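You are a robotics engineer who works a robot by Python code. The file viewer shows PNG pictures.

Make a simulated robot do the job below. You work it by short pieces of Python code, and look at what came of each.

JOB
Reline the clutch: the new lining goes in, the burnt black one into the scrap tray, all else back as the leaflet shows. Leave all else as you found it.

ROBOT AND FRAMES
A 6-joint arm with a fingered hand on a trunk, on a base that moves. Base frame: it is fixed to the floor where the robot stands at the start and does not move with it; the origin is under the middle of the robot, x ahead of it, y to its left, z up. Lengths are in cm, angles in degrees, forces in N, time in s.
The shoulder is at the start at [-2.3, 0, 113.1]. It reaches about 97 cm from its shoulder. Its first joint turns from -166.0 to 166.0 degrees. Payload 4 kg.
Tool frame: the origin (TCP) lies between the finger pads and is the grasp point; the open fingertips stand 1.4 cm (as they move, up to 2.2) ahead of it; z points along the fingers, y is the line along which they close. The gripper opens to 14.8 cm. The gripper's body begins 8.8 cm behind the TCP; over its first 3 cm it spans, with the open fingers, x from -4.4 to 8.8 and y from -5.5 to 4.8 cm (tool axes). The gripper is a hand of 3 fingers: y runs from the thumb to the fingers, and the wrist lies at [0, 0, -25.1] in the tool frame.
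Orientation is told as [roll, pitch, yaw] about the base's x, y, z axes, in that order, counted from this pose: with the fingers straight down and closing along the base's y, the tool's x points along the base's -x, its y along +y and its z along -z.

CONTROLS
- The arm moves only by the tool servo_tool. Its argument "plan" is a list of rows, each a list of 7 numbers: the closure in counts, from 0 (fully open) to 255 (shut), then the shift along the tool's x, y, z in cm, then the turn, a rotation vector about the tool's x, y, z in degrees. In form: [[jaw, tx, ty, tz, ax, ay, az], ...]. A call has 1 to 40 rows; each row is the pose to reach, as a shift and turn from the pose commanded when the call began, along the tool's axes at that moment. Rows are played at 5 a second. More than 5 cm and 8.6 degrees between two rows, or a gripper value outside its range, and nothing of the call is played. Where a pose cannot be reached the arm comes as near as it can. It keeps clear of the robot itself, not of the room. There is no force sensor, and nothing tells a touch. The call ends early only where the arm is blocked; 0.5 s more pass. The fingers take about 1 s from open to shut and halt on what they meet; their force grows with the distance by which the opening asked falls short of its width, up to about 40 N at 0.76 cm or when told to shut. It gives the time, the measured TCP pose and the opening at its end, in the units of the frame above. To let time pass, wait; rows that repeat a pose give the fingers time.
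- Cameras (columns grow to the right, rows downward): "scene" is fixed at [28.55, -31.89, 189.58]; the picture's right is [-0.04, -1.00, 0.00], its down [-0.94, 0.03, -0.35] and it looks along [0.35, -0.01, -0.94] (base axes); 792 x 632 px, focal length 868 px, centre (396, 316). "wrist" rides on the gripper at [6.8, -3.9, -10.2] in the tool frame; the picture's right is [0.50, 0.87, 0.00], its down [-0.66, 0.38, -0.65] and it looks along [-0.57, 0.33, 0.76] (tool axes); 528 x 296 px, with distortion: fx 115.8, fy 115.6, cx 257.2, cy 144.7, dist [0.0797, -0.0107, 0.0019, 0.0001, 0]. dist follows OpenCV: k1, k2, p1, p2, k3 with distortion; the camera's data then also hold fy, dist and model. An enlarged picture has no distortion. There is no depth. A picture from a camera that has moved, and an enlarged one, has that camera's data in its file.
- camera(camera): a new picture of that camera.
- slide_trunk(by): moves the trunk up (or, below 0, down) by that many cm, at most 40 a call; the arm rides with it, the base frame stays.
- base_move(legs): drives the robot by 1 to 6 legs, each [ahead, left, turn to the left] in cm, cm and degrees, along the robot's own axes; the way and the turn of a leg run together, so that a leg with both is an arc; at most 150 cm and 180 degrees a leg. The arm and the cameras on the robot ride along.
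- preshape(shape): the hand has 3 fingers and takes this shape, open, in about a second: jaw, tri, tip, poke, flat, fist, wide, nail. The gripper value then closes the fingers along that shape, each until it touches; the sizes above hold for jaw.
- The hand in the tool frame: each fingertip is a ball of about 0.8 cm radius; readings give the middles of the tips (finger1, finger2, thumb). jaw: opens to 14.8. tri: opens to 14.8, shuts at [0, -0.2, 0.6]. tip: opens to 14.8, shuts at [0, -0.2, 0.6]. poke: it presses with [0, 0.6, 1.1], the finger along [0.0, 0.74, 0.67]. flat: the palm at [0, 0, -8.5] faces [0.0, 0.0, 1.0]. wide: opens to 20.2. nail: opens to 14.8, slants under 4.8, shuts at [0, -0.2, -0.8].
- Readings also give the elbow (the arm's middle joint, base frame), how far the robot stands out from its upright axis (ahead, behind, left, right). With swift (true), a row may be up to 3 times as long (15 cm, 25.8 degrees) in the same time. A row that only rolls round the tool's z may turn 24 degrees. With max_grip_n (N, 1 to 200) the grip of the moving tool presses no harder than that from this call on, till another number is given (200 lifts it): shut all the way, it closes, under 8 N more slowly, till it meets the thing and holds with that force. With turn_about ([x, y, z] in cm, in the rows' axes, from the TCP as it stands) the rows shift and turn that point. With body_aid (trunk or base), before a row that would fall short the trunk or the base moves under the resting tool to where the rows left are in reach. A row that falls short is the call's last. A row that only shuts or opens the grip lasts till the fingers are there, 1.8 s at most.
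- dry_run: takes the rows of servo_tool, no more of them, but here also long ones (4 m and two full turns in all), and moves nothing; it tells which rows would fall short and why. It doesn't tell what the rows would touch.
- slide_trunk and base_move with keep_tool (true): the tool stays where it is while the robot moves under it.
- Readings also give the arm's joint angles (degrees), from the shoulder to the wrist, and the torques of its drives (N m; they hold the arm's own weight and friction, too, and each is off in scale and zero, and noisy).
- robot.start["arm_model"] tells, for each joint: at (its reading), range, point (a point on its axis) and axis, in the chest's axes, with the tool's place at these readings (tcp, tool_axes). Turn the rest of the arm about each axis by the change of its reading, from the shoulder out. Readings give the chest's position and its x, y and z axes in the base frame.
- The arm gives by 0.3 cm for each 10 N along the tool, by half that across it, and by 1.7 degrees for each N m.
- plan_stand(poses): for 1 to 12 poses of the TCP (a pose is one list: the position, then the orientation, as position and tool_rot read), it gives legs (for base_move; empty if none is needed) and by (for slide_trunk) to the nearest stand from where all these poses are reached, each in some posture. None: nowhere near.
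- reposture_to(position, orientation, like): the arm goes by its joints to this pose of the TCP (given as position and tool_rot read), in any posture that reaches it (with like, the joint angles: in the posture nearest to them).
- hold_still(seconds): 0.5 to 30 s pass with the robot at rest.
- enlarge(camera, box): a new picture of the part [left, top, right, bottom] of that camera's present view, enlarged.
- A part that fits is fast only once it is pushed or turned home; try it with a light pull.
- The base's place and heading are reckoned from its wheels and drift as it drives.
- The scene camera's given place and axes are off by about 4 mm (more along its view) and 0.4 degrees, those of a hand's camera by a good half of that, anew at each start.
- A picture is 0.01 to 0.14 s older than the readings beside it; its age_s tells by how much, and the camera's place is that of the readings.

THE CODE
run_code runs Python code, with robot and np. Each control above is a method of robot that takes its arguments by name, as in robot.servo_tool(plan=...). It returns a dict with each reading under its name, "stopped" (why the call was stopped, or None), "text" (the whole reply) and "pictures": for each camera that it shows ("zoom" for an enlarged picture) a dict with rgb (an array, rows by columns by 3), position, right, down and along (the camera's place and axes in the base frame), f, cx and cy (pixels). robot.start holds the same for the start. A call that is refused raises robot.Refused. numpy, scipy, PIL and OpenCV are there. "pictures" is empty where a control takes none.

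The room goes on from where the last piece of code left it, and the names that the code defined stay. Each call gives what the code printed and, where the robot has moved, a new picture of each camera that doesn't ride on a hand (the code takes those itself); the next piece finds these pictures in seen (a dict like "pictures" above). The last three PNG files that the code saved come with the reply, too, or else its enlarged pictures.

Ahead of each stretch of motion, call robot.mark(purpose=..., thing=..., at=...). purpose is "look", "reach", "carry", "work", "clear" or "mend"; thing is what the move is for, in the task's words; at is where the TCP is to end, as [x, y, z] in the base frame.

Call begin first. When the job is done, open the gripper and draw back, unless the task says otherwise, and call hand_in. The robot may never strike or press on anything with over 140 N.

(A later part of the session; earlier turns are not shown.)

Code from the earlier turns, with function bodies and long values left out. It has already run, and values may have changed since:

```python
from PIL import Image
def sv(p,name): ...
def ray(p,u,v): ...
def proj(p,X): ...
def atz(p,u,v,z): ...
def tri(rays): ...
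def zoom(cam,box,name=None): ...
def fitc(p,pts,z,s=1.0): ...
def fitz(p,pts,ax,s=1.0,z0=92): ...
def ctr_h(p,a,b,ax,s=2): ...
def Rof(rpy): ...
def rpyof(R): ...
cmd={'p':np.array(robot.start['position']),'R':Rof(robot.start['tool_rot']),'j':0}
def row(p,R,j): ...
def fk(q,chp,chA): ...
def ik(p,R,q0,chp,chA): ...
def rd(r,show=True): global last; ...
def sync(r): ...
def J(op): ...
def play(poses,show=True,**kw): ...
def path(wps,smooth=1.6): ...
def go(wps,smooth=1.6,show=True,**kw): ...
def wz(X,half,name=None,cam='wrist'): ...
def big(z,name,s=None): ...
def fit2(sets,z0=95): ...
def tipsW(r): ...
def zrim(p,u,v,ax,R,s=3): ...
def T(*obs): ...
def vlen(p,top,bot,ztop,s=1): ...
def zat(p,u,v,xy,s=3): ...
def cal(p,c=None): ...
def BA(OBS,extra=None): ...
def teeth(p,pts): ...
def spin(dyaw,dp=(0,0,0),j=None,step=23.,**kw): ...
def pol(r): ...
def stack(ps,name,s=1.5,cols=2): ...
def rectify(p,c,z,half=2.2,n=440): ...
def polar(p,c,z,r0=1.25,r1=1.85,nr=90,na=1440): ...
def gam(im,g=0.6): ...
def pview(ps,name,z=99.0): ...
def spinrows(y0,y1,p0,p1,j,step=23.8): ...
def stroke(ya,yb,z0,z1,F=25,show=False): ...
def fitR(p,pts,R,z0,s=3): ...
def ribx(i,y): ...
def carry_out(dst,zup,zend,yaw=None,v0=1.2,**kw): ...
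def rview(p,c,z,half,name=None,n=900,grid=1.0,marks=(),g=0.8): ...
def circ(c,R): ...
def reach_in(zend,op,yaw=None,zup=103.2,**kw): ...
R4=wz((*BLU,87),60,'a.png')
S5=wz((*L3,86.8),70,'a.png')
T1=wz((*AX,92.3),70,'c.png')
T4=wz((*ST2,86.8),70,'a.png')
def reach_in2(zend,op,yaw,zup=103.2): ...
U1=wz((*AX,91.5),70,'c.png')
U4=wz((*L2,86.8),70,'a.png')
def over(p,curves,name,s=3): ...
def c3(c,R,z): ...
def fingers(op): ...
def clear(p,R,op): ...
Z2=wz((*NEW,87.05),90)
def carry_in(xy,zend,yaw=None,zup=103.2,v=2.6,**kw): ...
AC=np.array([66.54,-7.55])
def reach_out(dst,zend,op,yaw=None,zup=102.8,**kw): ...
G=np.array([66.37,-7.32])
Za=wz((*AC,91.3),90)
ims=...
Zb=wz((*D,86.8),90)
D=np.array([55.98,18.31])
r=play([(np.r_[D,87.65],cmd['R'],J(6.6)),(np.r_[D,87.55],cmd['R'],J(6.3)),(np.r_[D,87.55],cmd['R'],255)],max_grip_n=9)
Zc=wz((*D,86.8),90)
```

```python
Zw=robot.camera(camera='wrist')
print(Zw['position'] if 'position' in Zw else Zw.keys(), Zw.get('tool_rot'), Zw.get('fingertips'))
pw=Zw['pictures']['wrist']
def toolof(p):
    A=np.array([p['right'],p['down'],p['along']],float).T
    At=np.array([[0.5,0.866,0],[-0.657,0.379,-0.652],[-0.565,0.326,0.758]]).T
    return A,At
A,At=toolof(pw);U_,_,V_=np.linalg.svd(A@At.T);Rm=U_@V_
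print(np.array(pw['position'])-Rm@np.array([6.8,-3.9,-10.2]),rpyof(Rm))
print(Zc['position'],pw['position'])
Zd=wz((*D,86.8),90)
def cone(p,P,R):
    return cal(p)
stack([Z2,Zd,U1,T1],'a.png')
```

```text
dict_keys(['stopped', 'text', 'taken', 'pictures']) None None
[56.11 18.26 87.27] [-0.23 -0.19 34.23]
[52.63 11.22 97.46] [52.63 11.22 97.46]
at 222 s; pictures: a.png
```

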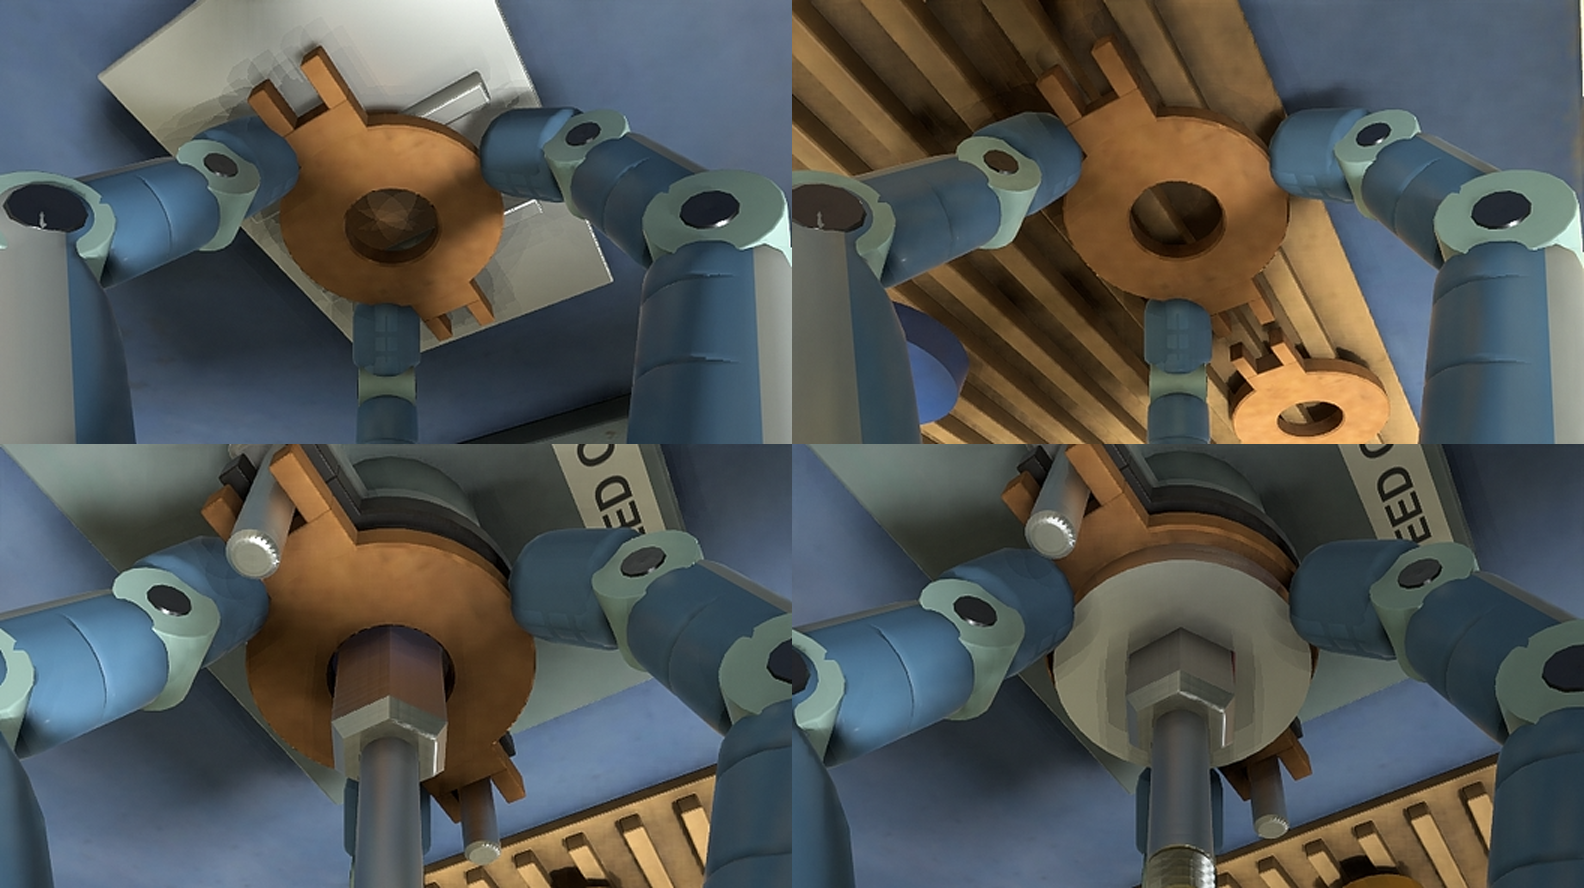

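```python
def ptcp(p):
    A,At=toolof(p);U_,_,V_=np.linalg.svd(A@At.T);Rm=U_@V_
    return np.array(p['position'])-Rm@np.array([6.8,-3.9,-10.2]),np.array(rpyof(Rm))
for n in ['X1','Z2','Z3','Z4','Z5','Z7','Z8','Z9','Za','Zb','Zc']: print(n,*ptcp(globals()[n]))
```

```text
X1 [66.52 -7.64 97.13] [-0.15 -0.15 32.34]
Z2 [ 64.38 -29.81  87.6 ] [-0.01 -0.19 32.06]
Z3 [66.49 -7.75 95.76] [ 0.02 -0.07 32.08]
Z4 [66.3  -7.69 91.77] [-0.08 -0.23 31.52]
Z5 [66.51 -7.64 91.74] [-0.05 -0.18 31.49]
Z7 [56.52  9.88 87.46] [-0.2  -0.18 31.96]
Z8 [66.42 -7.59 95.84] [ 0.04  0.01 27.49]
Z9 [66.39 -7.4  91.98] [-0.06 -0.08 26.6 ]
Za [66.42 -7.29 91.76] [-0.08  0.09 26.67]
Zb [55.99 18.42 87.43] [-0.19 -0.21 34.29]
Zc [56.11 18.26 87.27] [-0.23 -0.19 34.23]
at 222 s; pictures: none, as the robot has not moved
```

```python
G=np.array([66.41,-7.27])
robot.mark(purpose="carry", thing="middle lining", at=[*G,92.4])
r=carry_in(G,95.8,34.5);print(pol(r))
def hubview(dz,half=5.5):
    p=wz((*AC,94.5),80);t,o=ptcp(p);print('ptcp',t,o)
    rview(p,AC,t[2]-dz,half,'b.png');rview(p,AC,93.5,5.5,'c.png');return p
Ze=hubview(0.57)
```

```text
t 226.1 pos [66.26, -7.35, 95.82] rot [-0.1, 0.0, 34.5] open 5.57 stop None | err [-0.15 -0.08  0.02]
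   tips [[2.89, 1.77, 0.48], [-3.04, 1.6, 0.46], [-0.05, -3.47, 0.52]] q [-9.3, 23.6, 0.0, 105.6, -1.9, 43.4, -113.5] tq [0.02, -17.85, 0.3, -5.25, 0.04, 0.02, -0.04]
[ 3.39  1.49  0.48  3.44  2.24  0.46  3.47 -0.83  0.52]
ptcp [66.38 -7.33 95.61] [-0.04 -0.08 34.33]
at 226 s; pictures: scene, b.png, c.png
```

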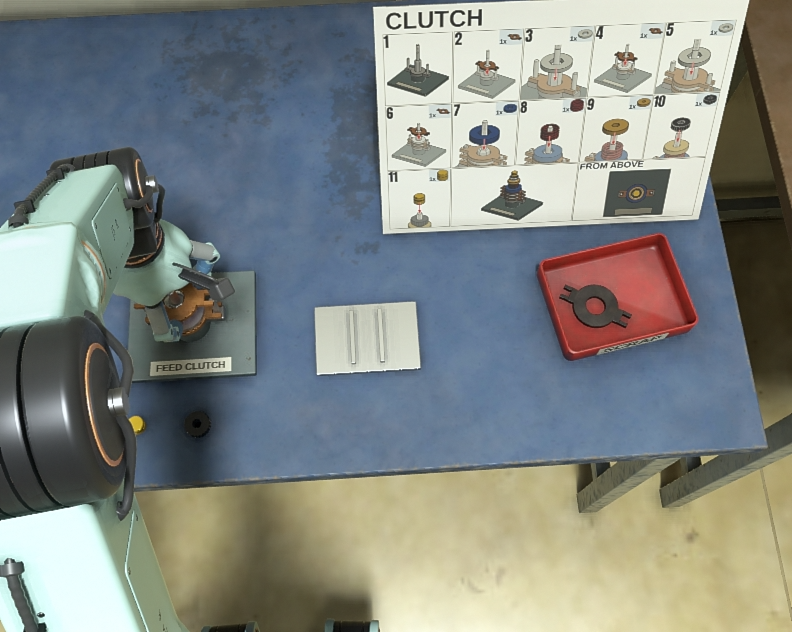

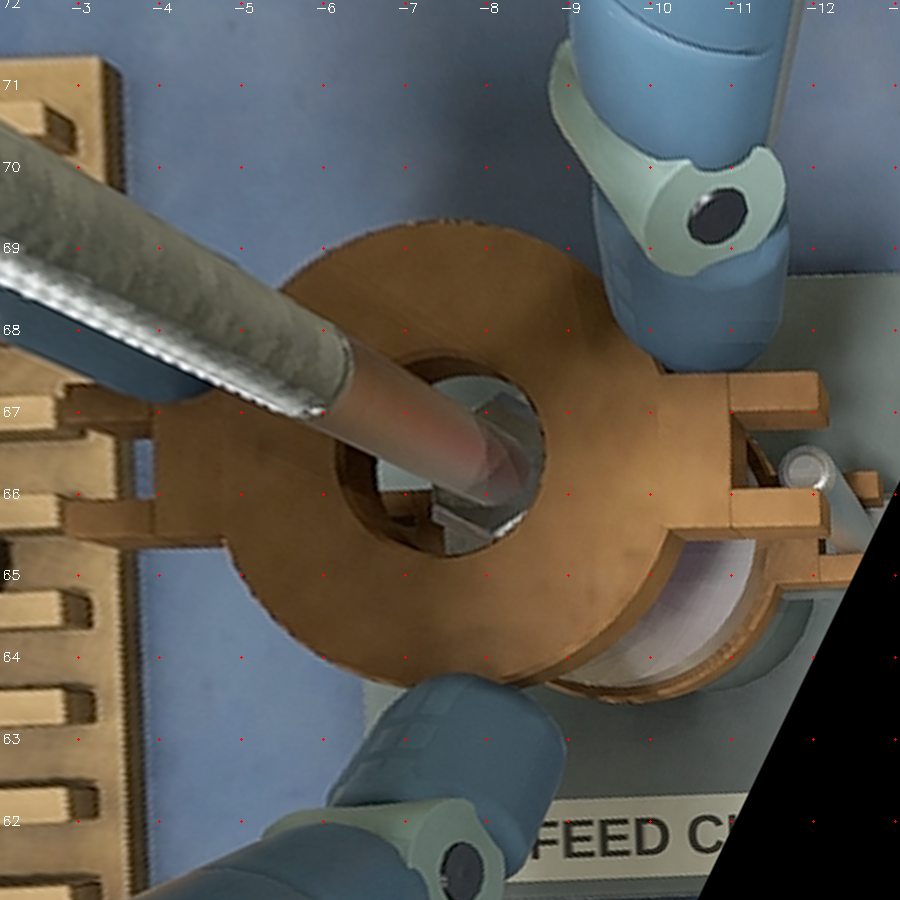

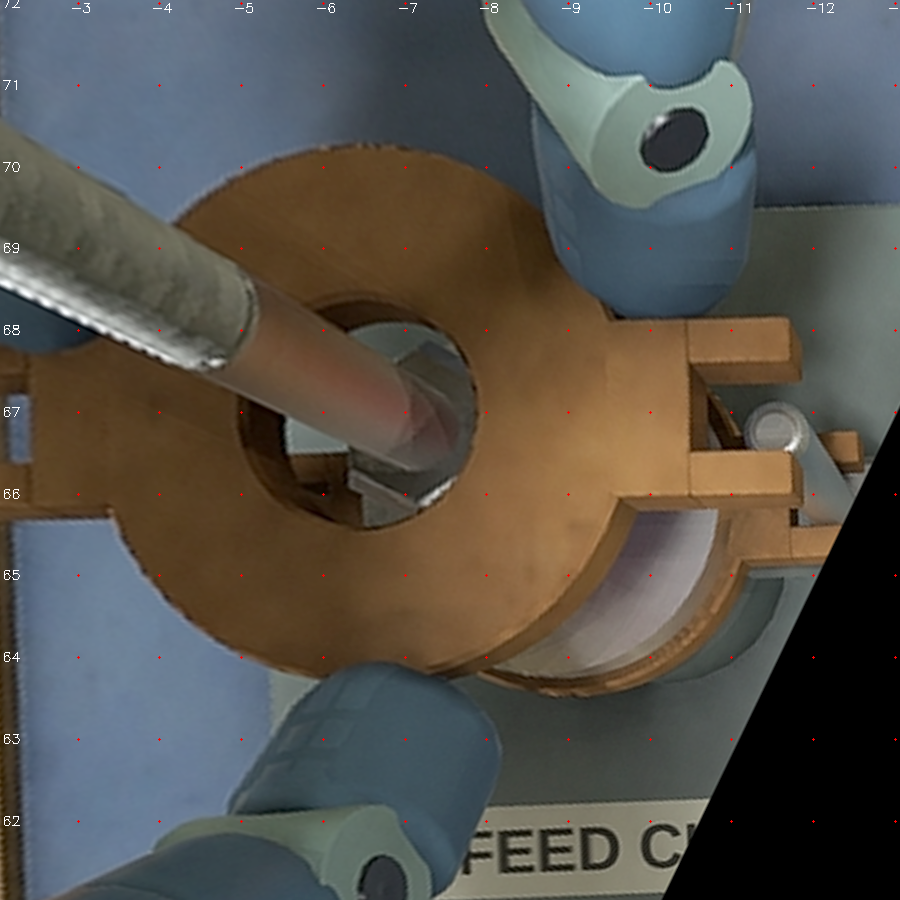

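```python
G=np.array([66.57,-7.29])
r=go([((*G,95.4),35.5,None,0.4),((*G,93.9),None,None,0.6)]);print(pol(r))
if abs(r['position'][2]-93.85)<0.2 and r['joint torques'][1]<-15.5:
    r=go([((*G,92.55),None,None,0.7)]);print(pol(r))
Zf=wz((*AC,r['position'][2]-0.6),90);over(Zf,[c3(AC,2.9,91.8)],'a.png');print(ptcp(Zf))
```

```text
t 227.6 pos [66.58, -7.26, 93.84] rot [-0.2, -0.1, 35.2] open 5.57 stop None | err [ 0.01  0.03 -0.06]
   tips [[2.98, 1.71, 0.57], [-3.04, 1.6, 0.46], [-0.05, -3.47, 0.52]] q [-9.2, 25.7, 0.0, 105.8, -2.0, 41.1, -114.4] tq [-0.26, -17.22, -0.3, -5.36, 0.03, -0.05, 0.01]
[ 3.44 -0.15  0.57  3.44  2.24  0.46  3.47 -0.83  0.52]
t 228.6 pos [66.51, -7.41, 92.55] rot [-0.2, -0.1, 35.2] open 5.55 stop None | err [-0.06 -0.12  0.  ]
   tips [[2.98, 1.71, 0.57], [-2.98, 1.68, 0.54], [-0.05, -3.47, 0.52]] q [-9.2, 27.2, 0.0, 106.0, -2.1, 39.4, -114.4] tq [-1.26, -17.8, 0.54, -5.33, 0.02, -0.13, -0.04]
[ 3.44 -0.15  0.57  3.42  0.59  0.54  3.47 -0.83  0.52]
(array([66.68, -7.36, 92.5 ]), array([-0.18, -0.16, 35.27]))
at 229 s; pictures: scene, a.png
```

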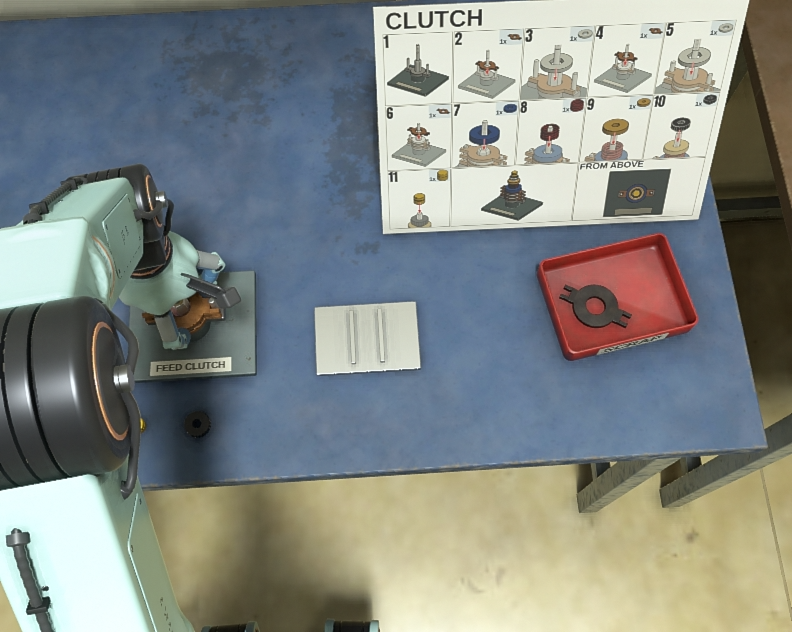

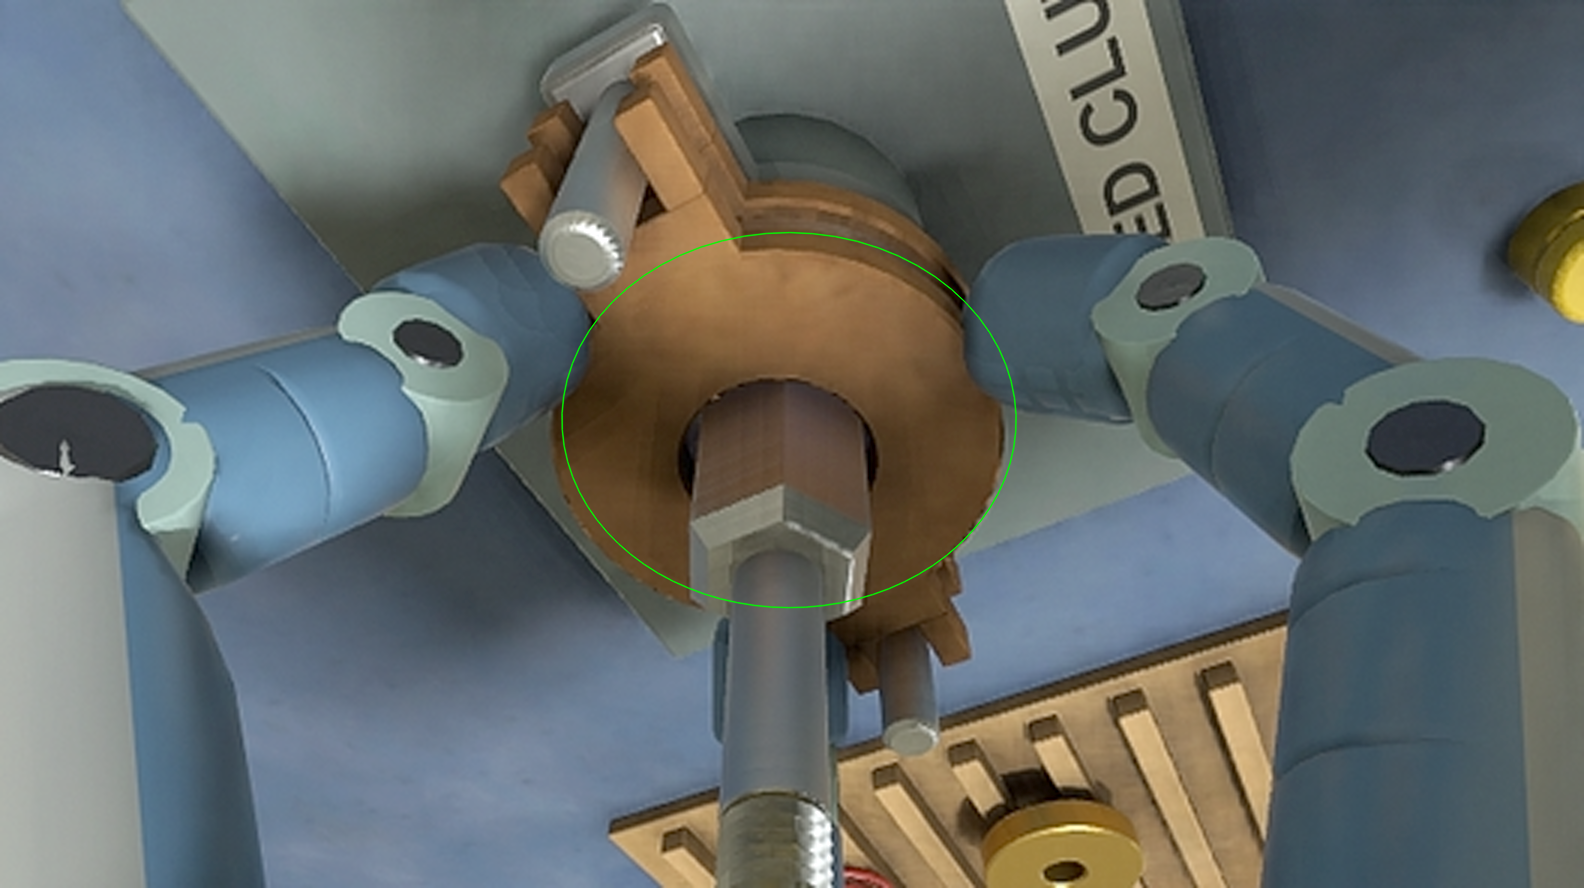

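```python
for n in ['T4','S5','R4','Q4','P5','U4','W8','N2','E0']: print(n,*ptcp(globals()[n]))
robot.mark(purpose="clear", thing="middle lining", at=[*G,103])
r=play([(cmd['p'],cmd['R'],J(6.7))],show=False)
Zg=wz((*AC,91.8),90);over(Zg,[c3(AC,2.9,91.8)],'a.png');print(ptcp(Zg))
D=np.array([74.96,19.5])+np.array([75.07,19.37])-ptcp(T4)[0][:2];print(D)
robot.mark(purpose="reach", thing="upper steel plate", at=[*D,87.5])
r=reach_out(D,87.75,6.6,-26);print(pol(r))
Zh=wz((*D,86.8),85);rview(Zh,D,86.8,4,'b.png');print(ptcp(Zh))
```

```text
T4 [75.21 19.35 87.32] [ -0.25  -0.16 -27.72]
S5 [55.54 28.48 87.29] [ 0.05  0.08 31.69]
R4 [67.51 19.34 87.61] [ 0.07 -0.17 31.77]
Q4 [73.55 11.47 87.99] [-0.02  0.07 31.67]
P5 [66.96 10.92 87.74] [ 0.11 -0.06 31.81]
U4 [55.98 18.52 87.26] [-0.17 -0.08 32.23]
W8 [56.47  9.89 87.49] [ 0.02 -0.15 32.27]
N2 [53.6  -8.67 86.46] [-0.05  0.02 31.68]
E0 [53.72 -1.29 86.13] [-0.02 -0.1  31.55]
(array([66.68, -7.36, 92.51]), array([-0.18, -0.16, 35.27]))
[74.82 19.52]
t 233.5 pos [74.99, 19.63, 87.84] rot [-0.1, -0.2, -25.8] open 6.56 stop None | err [0.17 0.11 0.09]
   tips [[3.57, 2.11, 0.53], [-3.61, 2.0, 0.59], [0.01, -4.07, 0.64]] q [-31.4, 56.3, 0.0, 57.5, -4.6, 59.9, -30.6] tq [-1.2, -22.25, 0.3, -5.03, 0.15, 0.18, -0.12]
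[4.15 0.58 0.53 4.13 1.01 0.59 4.07 0.14 0.64]
(array([75.04, 19.48, 87.68]), array([  0.15,  -0.41, -25.82]))
at 234 s; pictures: scene, a.png, b.png
```

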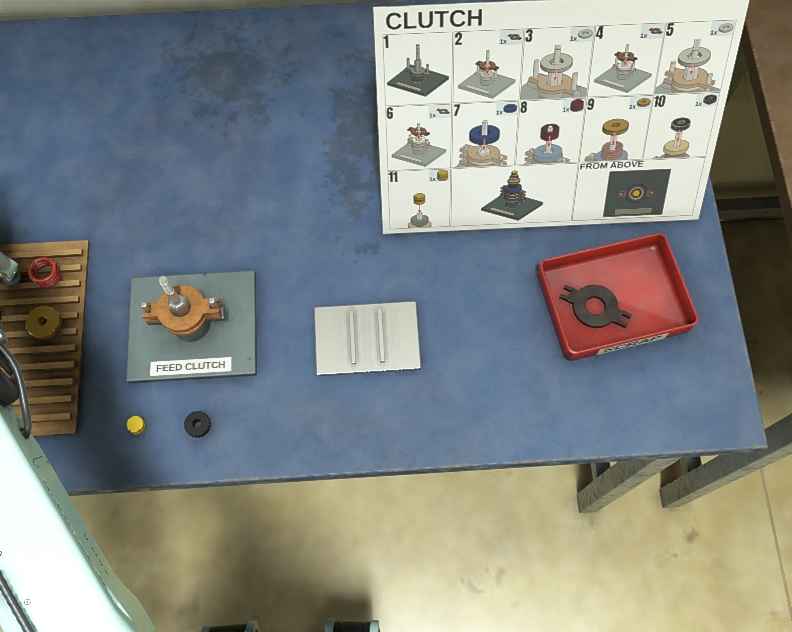

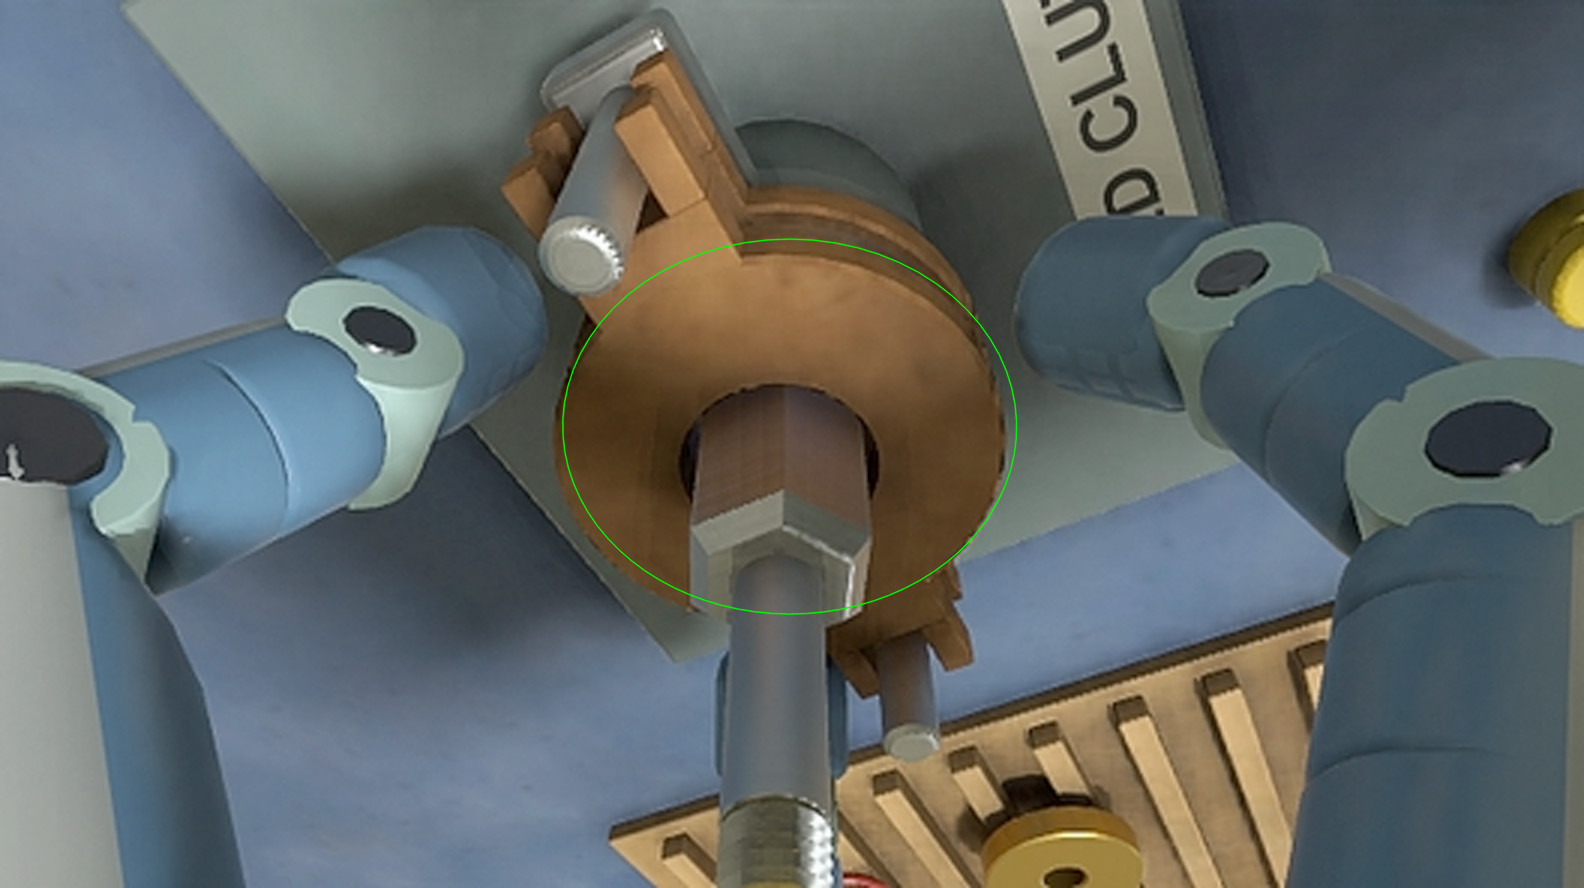

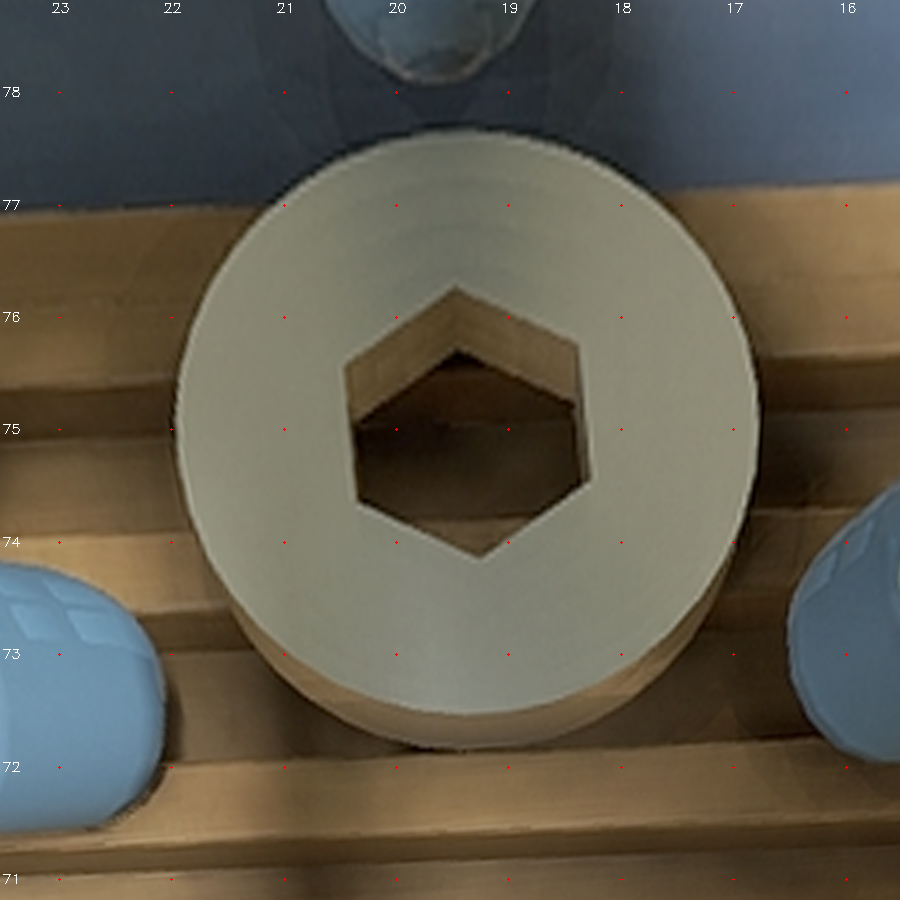

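```python
D=np.array([74.84,19.42])
r=play([(np.r_[D,87.6],cmd['R'],J(6.0)),(np.r_[D,87.5],cmd['R'],J(5.7)),(np.r_[D,87.5],cmd['R'],255)],max_grip_n=9);print(pol(r))
Zi=wz((*D,86.8),85);t,o=ptcp(Zi);print(t,o);rview(Zi,t[:2],86.8,3,'b.png',grid=0.5)
```

```text
t 235.2 pos [74.84, 19.47, 87.45] rot [-0.1, -0.3, -25.8] open 4.67 stop None | err [ 0.    0.05 -0.05]
   tips [[2.69, 1.65, 0.66], [-2.59, 1.49, 0.57], [-0.02, -3.37, 0.58]] q [-31.3, 56.4, 0.0, 58.0, -4.7, 59.3, -30.5] tq [-1.21, -23.96, 0.19, -6.23, 0.03, 0.0, -0.1]
[ 3.16  1.52  0.66  2.99  0.09  0.57  3.37 -0.34  0.58]
[74.98 19.35 87.32] [  0.03  -0.33 -25.86]
at 235 s; pictures: scene, b.png
```

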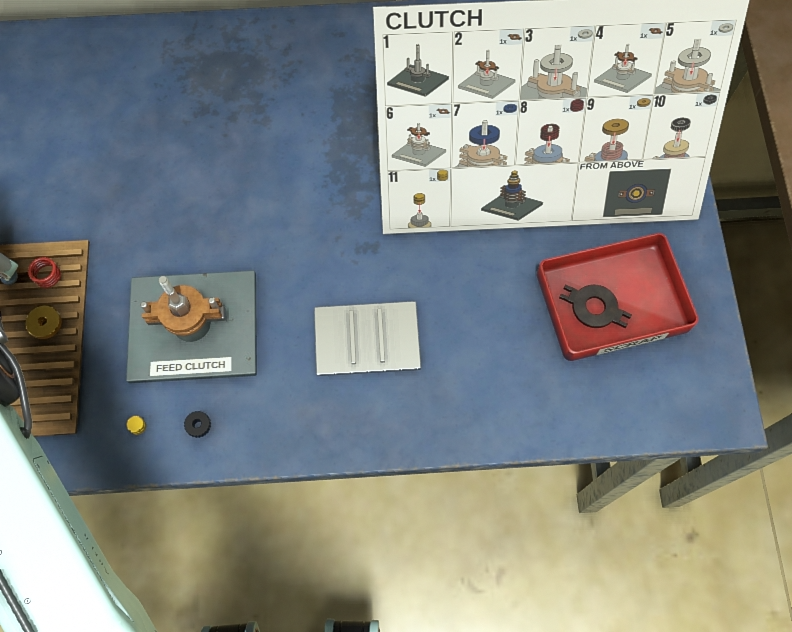

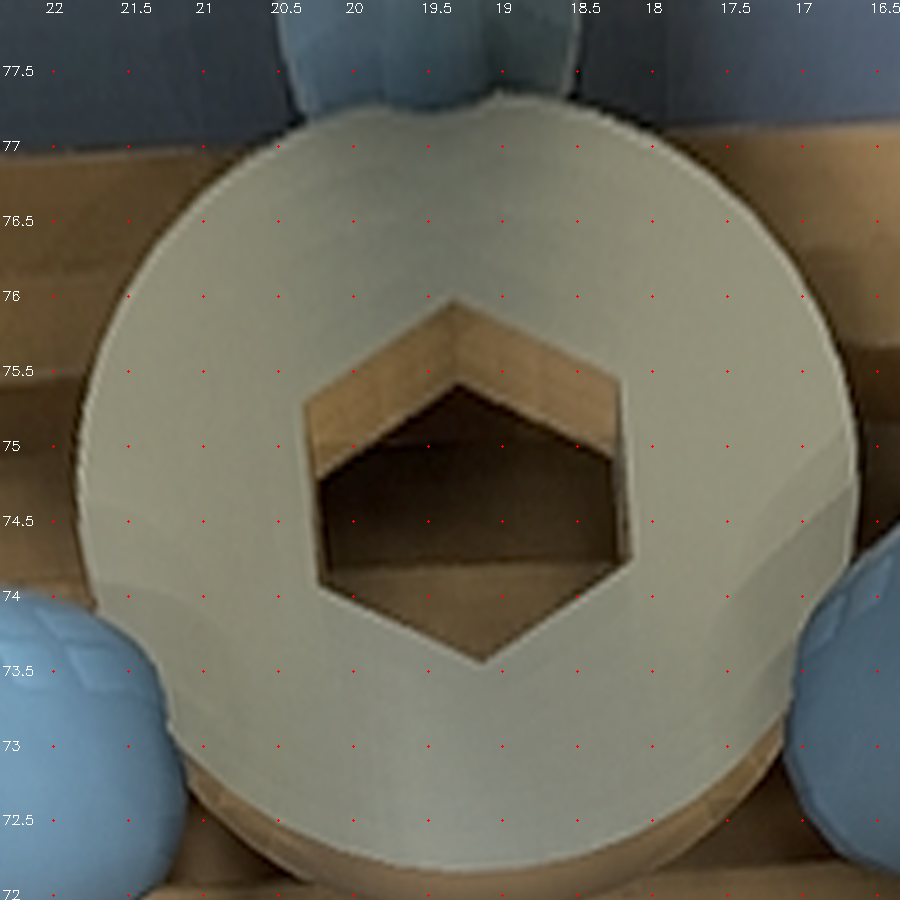

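```python
G=np.array([66.55,-7.14])
robot.mark(purpose="carry", thing="upper steel plate", at=[*G,93.1])
r=carry_in(G,95.75,31.9);print(pol(r))
Zj=hubview(0.47,3.0)
```

```text
t 239.1 pos [66.7, -7.21, 95.58] rot [-0.2, 0.0, 31.7] open 4.76 stop None | err [ 0.15 -0.07 -0.17]
   tips [[2.67, 1.58, 0.66], [-2.59, 1.49, 0.57], [-0.01, -3.22, 0.56]] q [-9.5, 24.2, 0.0, 104.9, -2.0, 43.7, -110.7] tq [0.54, -17.83, 0.18, -5.82, 0.06, 0.06, -0.09]
[ 3.1   0.62  0.66  2.99  0.09  0.57  3.22 -0.18  0.56]
ptcp [66.69 -7.18 95.48] [-0.09 -0.14 31.76]
at 239 s; pictures: scene, b.png, c.png
```

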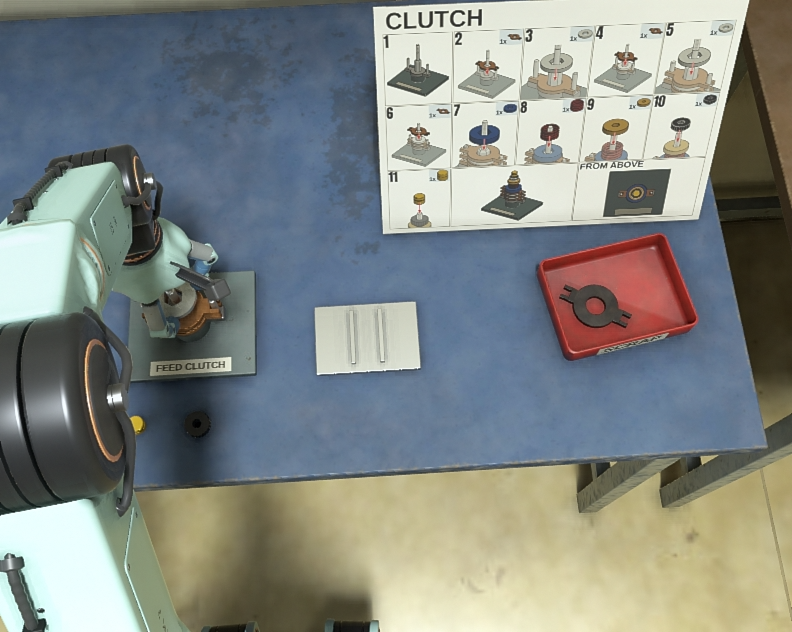

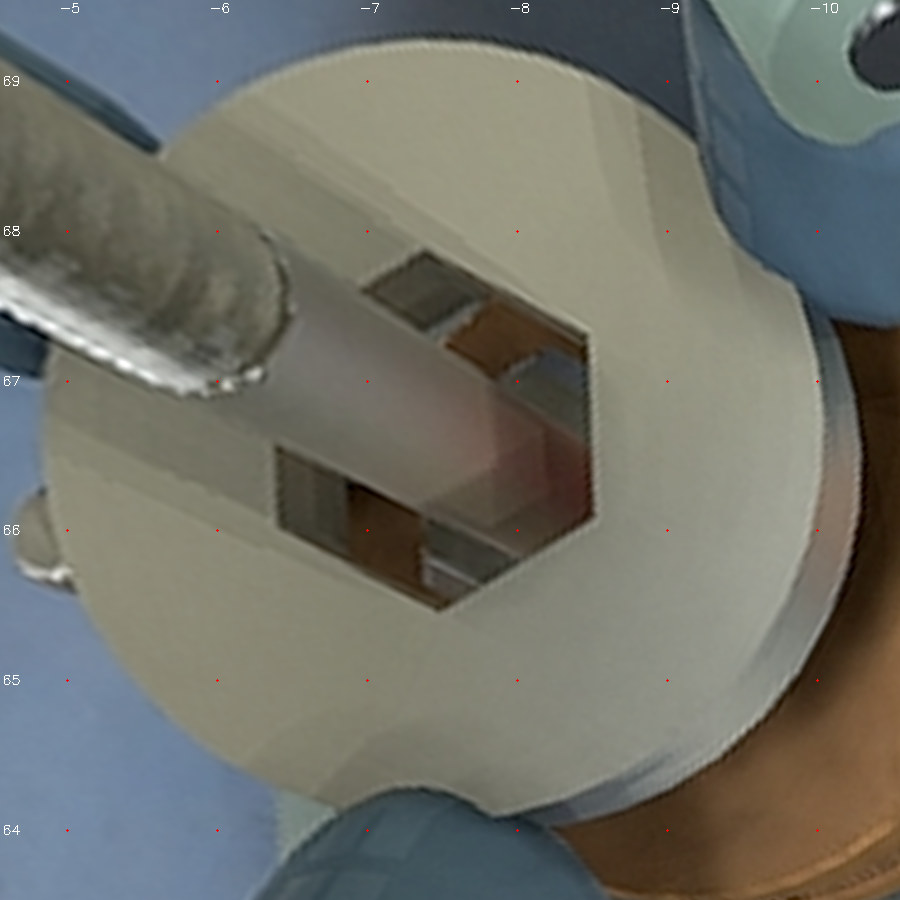

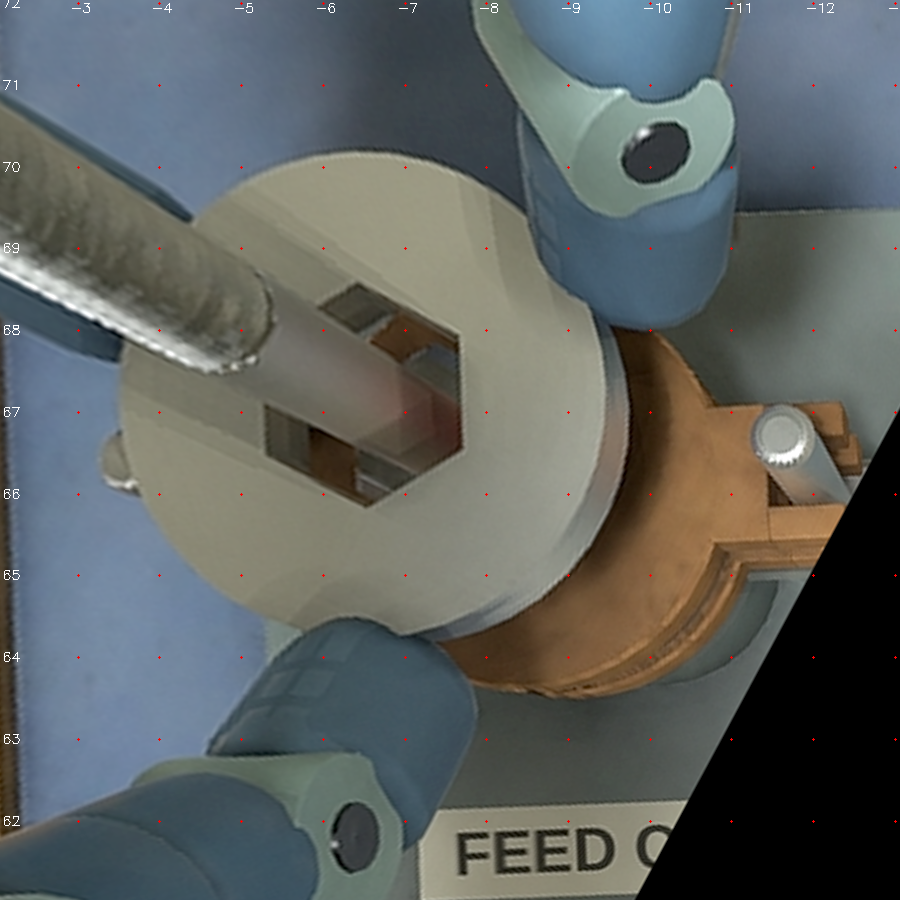

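```python
G=np.array([66.45,-7.29])
r=go([((*G,95.4),None,None,0.4),((*G,94.3),None,None,0.55)]);print(pol(r))
if abs(r['position'][2]-94.2)<0.2 and r['joint torques'][1]<-15.5:
    r=go([((*G,93.17),None,None,0.7)]);print(pol(r))
Zk=wz((*AC,r['position'][2]-0.5),90);over(Zk,[c3(AC,2.62,92.5)],'a.png');print(ptcp(Zk))
```

```text
t 240.6 pos [66.41, -7.31, 94.18] rot [-0.2, 0.0, 31.7] open 4.72 stop None | err [-0.04 -0.02 -0.12]
   tips [[2.67, 1.58, 0.66], [-2.59, 1.49, 0.57], [-0.01, -3.22, 0.56]] q [-9.2, 25.3, 0.0, 105.7, -2.0, 41.7, -110.9] tq [0.0, -17.97, 0.07, -5.84, 0.08, 0.17, -0.05]
[ 3.1   0.62  0.66  2.99  0.09  0.57  3.22 -0.18  0.56]
t 241.6 pos [66.59, -7.28, 93.4] rot [-0.1, -0.2, 31.8] open 4.77 stop None | err [0.14 0.01 0.23]
   tips [[2.67, 1.58, 0.66], [-2.57, 1.52, 0.53], [-0.01, -3.22, 0.56]] q [-9.1, 26.3, 0.0, 105.9, -1.9, 40.4, -111.1] tq [0.99, -13.8, 0.16, -3.76, -0.1, 0.16, -0.05]
[ 3.1   0.62  0.66  2.99 -0.6   0.53  3.22 -0.18  0.56]
(array([66.46, -7.38, 93.18]), array([-0.06, -0.27, 31.69]))
at 242 s; pictures: scene, a.png
```

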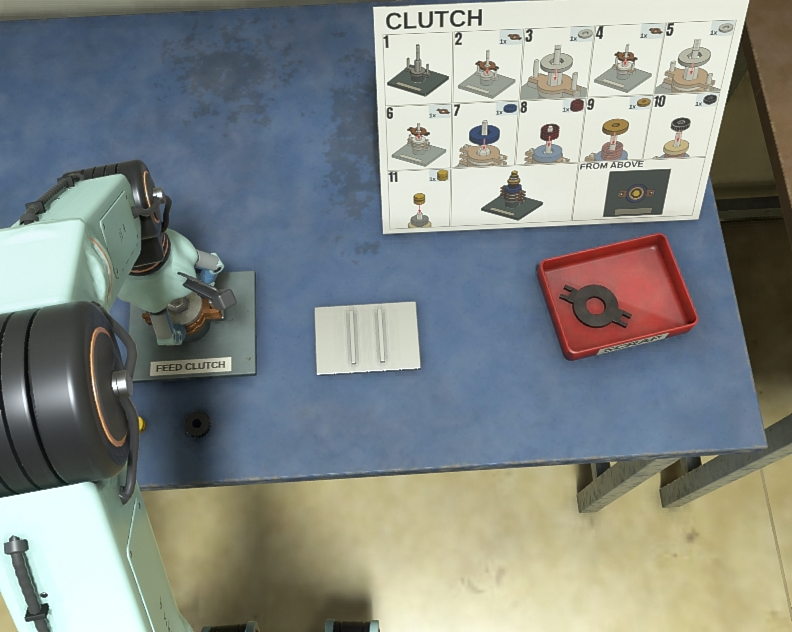

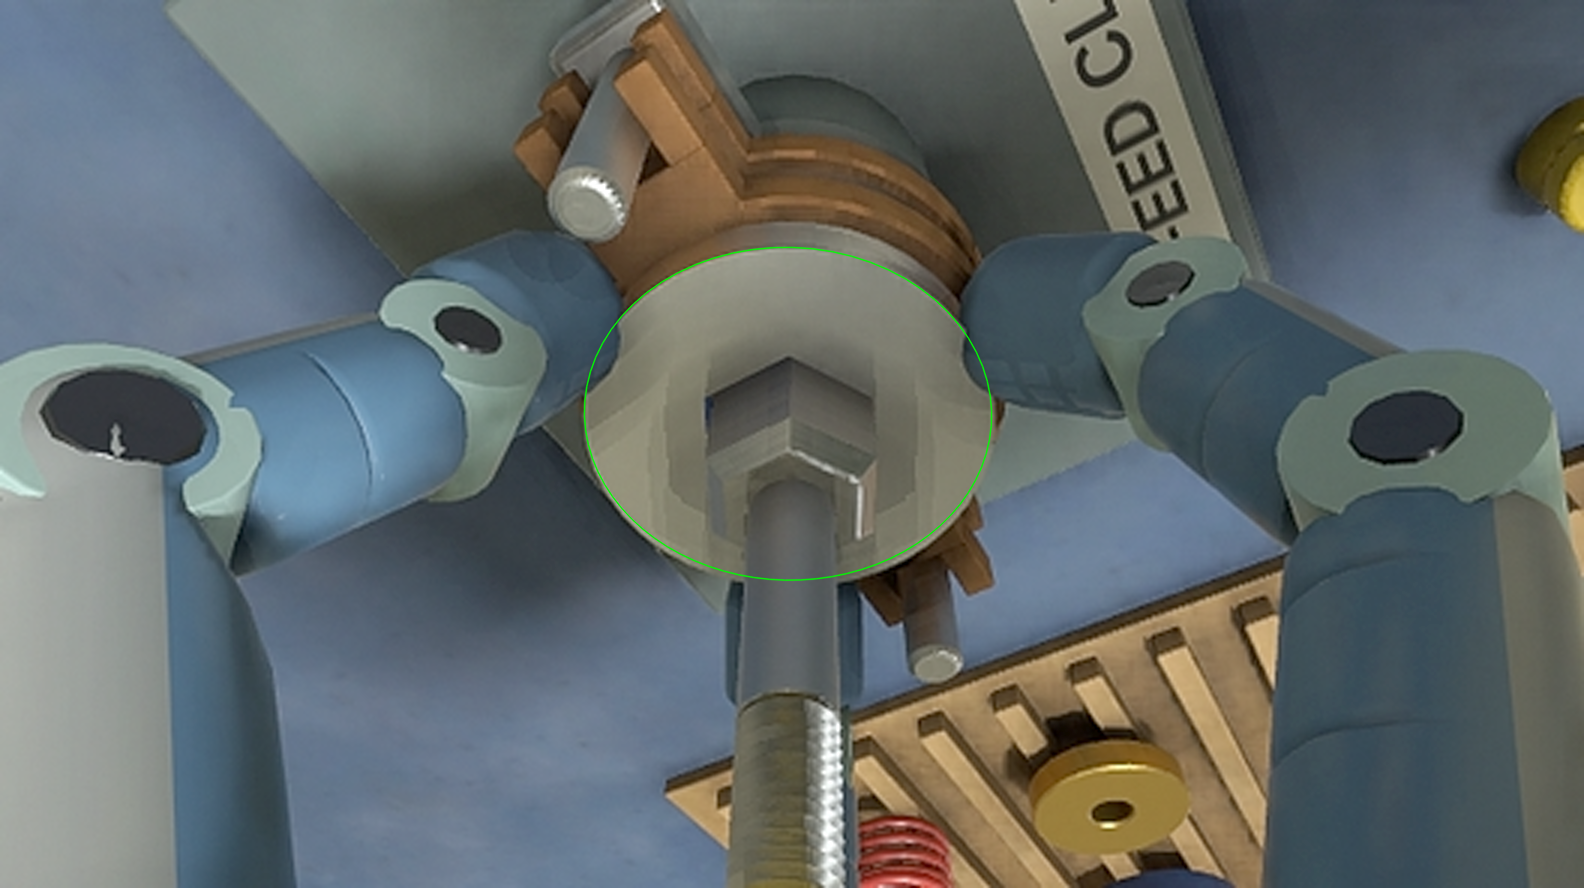

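```python
robot.mark(purpose="clear", thing="upper steel plate", at=[*G,103])
r=play([(np.r_[G,93.3],cmd['R'],J(6.2)),(np.r_[G,93.3],cmd['R'],J(6.2))],show=False)
Zl=wz((*AC,92.5),90);over(Zl,[c3(AC,2.62,92.5)],'a.png');print(ptcp(Zl))
D=np.array([55.6,28.48])
robot.mark(purpose="reach", thing="top lining", at=[*D,87.5])
r=reach_out(D,87.85,7.0,34.0);print(pol(r))
Zm=wz((*D,86.8),90);t,o=ptcp(Zm);print(t,o);rview(Zm,t[:2],86.8,5,'b.png')
```

```text
(array([66.48, -7.46, 93.1 ]), array([-0.11, -0.04, 31.73]))
t 246.4 pos [55.7, 28.48, 87.82] rot [-0.2, -0.1, 33.9] open 6.86 stop None | err [ 0.1   0.   -0.03]
   tips [[3.7, 2.08, 0.63], [-3.76, 2.07, 0.54], [-0.05, -4.16, 0.59]] q [-49.1, 44.1, 0.0, 86.4, -8.1, 44.9, -69.1] tq [-2.16, -18.84, -0.16, -4.48, 0.14, -0.09, -0.09]
[ 4.24 -0.66  0.63  4.29  1.17  0.54  4.16 -0.69  0.59]
[55.78 28.33 87.7 ] [-0.21 -0.23 33.99]
at 246 s; pictures: scene, a.png, b.png
```

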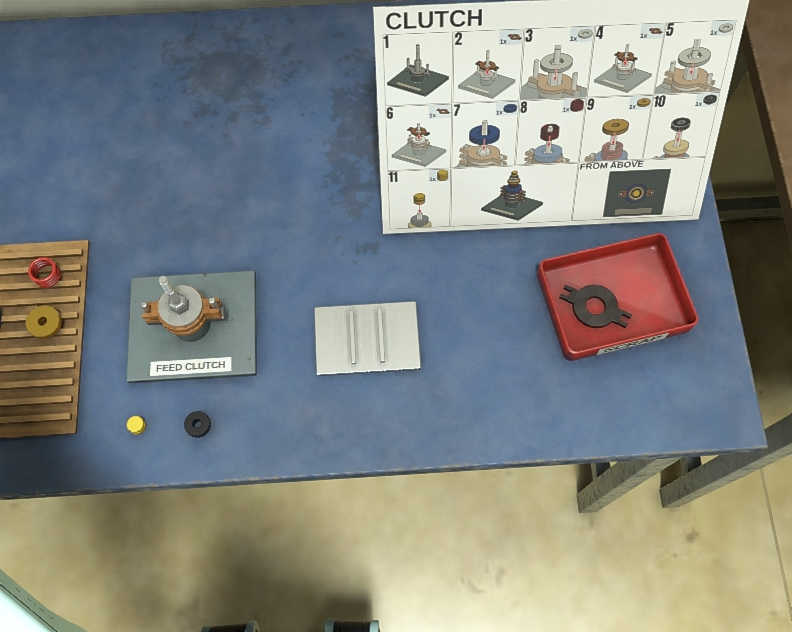

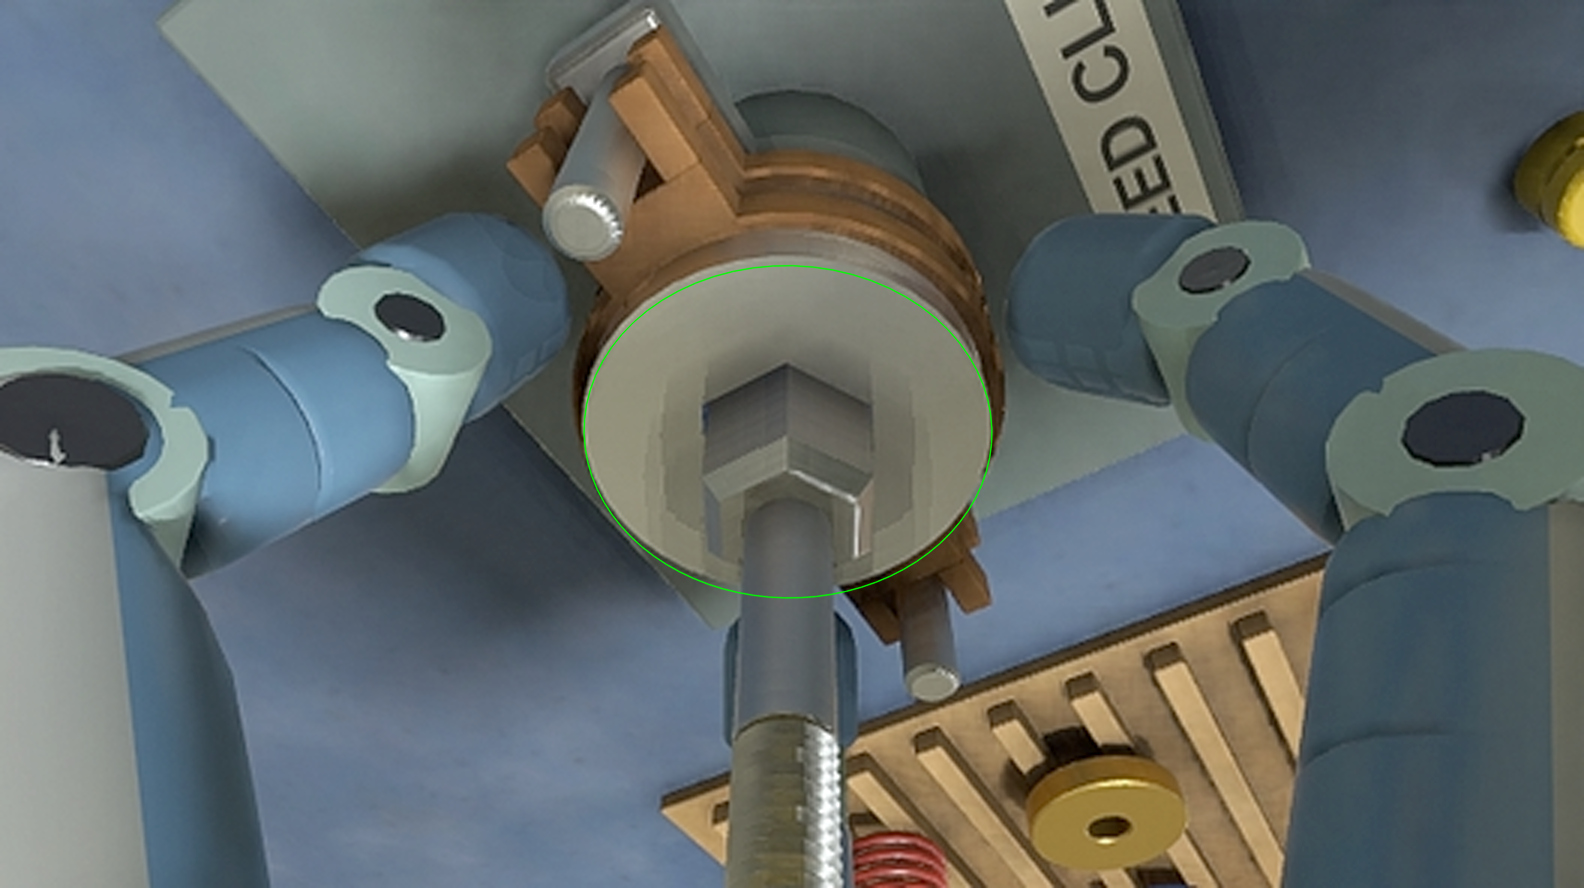

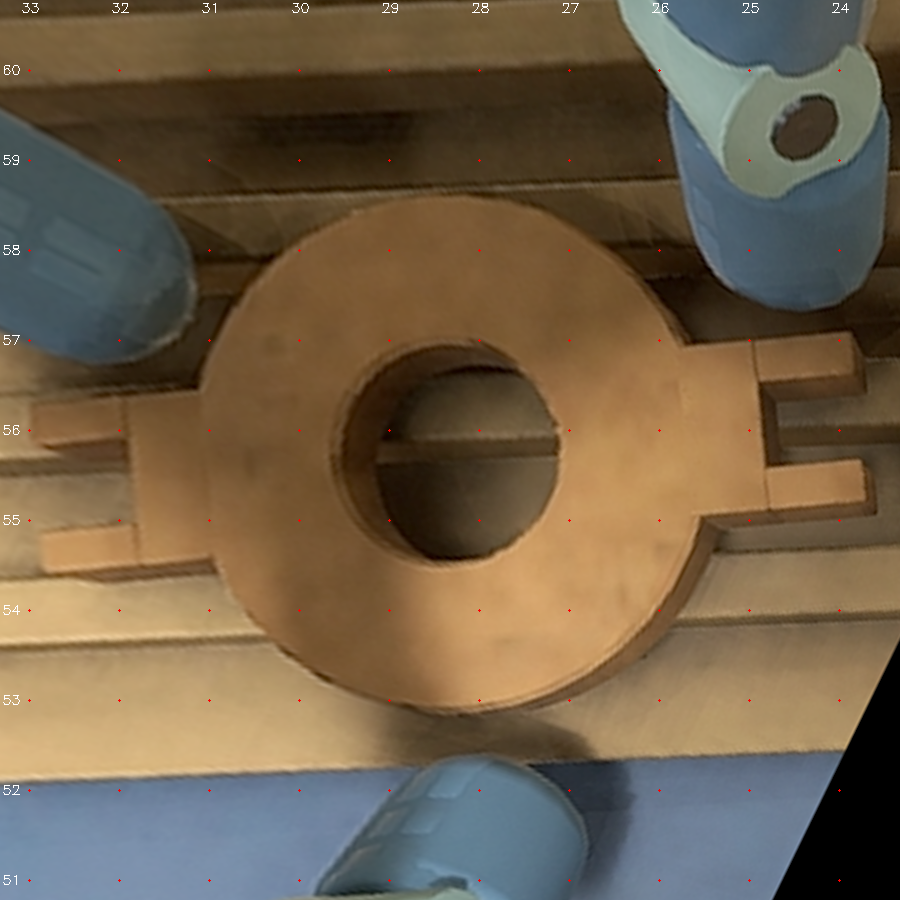

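```python
r=play([(np.r_[D,87.65],cmd['R'],J(6.6)),(np.r_[D,87.52],cmd['R'],J(6.3)),(np.r_[D,87.52],cmd['R'],255)],max_grip_n=9);print(pol(r))
Zn=wz((*D,86.8),90);t,o=ptcp(Zn);print(t,o);rview(Zn,t[:2],86.8,5,'b.png')
```

```text
t 247.6 pos [55.71, 28.47, 87.81] rot [-0.7, -0.3, 33.9] open 5.76 stop None | err [ 0.11 -0.01  0.29]
   tips [[2.72, 1.55, 0.53], [-2.93, 1.64, 0.5], [0.03, -3.83, 0.54]] q [-49.3, 44.3, 0.0, 86.4, -8.9, 44.8, -68.3] tq [-2.74, -16.64, 0.5, -3.43, 0.65, -0.1, 0.0]
[ 3.13 -0.32  0.53  3.36  0.76  0.5   3.83  0.45  0.54]
[55.92 28.23 87.53] [-0.76 -0.4  33.95]
at 248 s; pictures: scene, b.png
```

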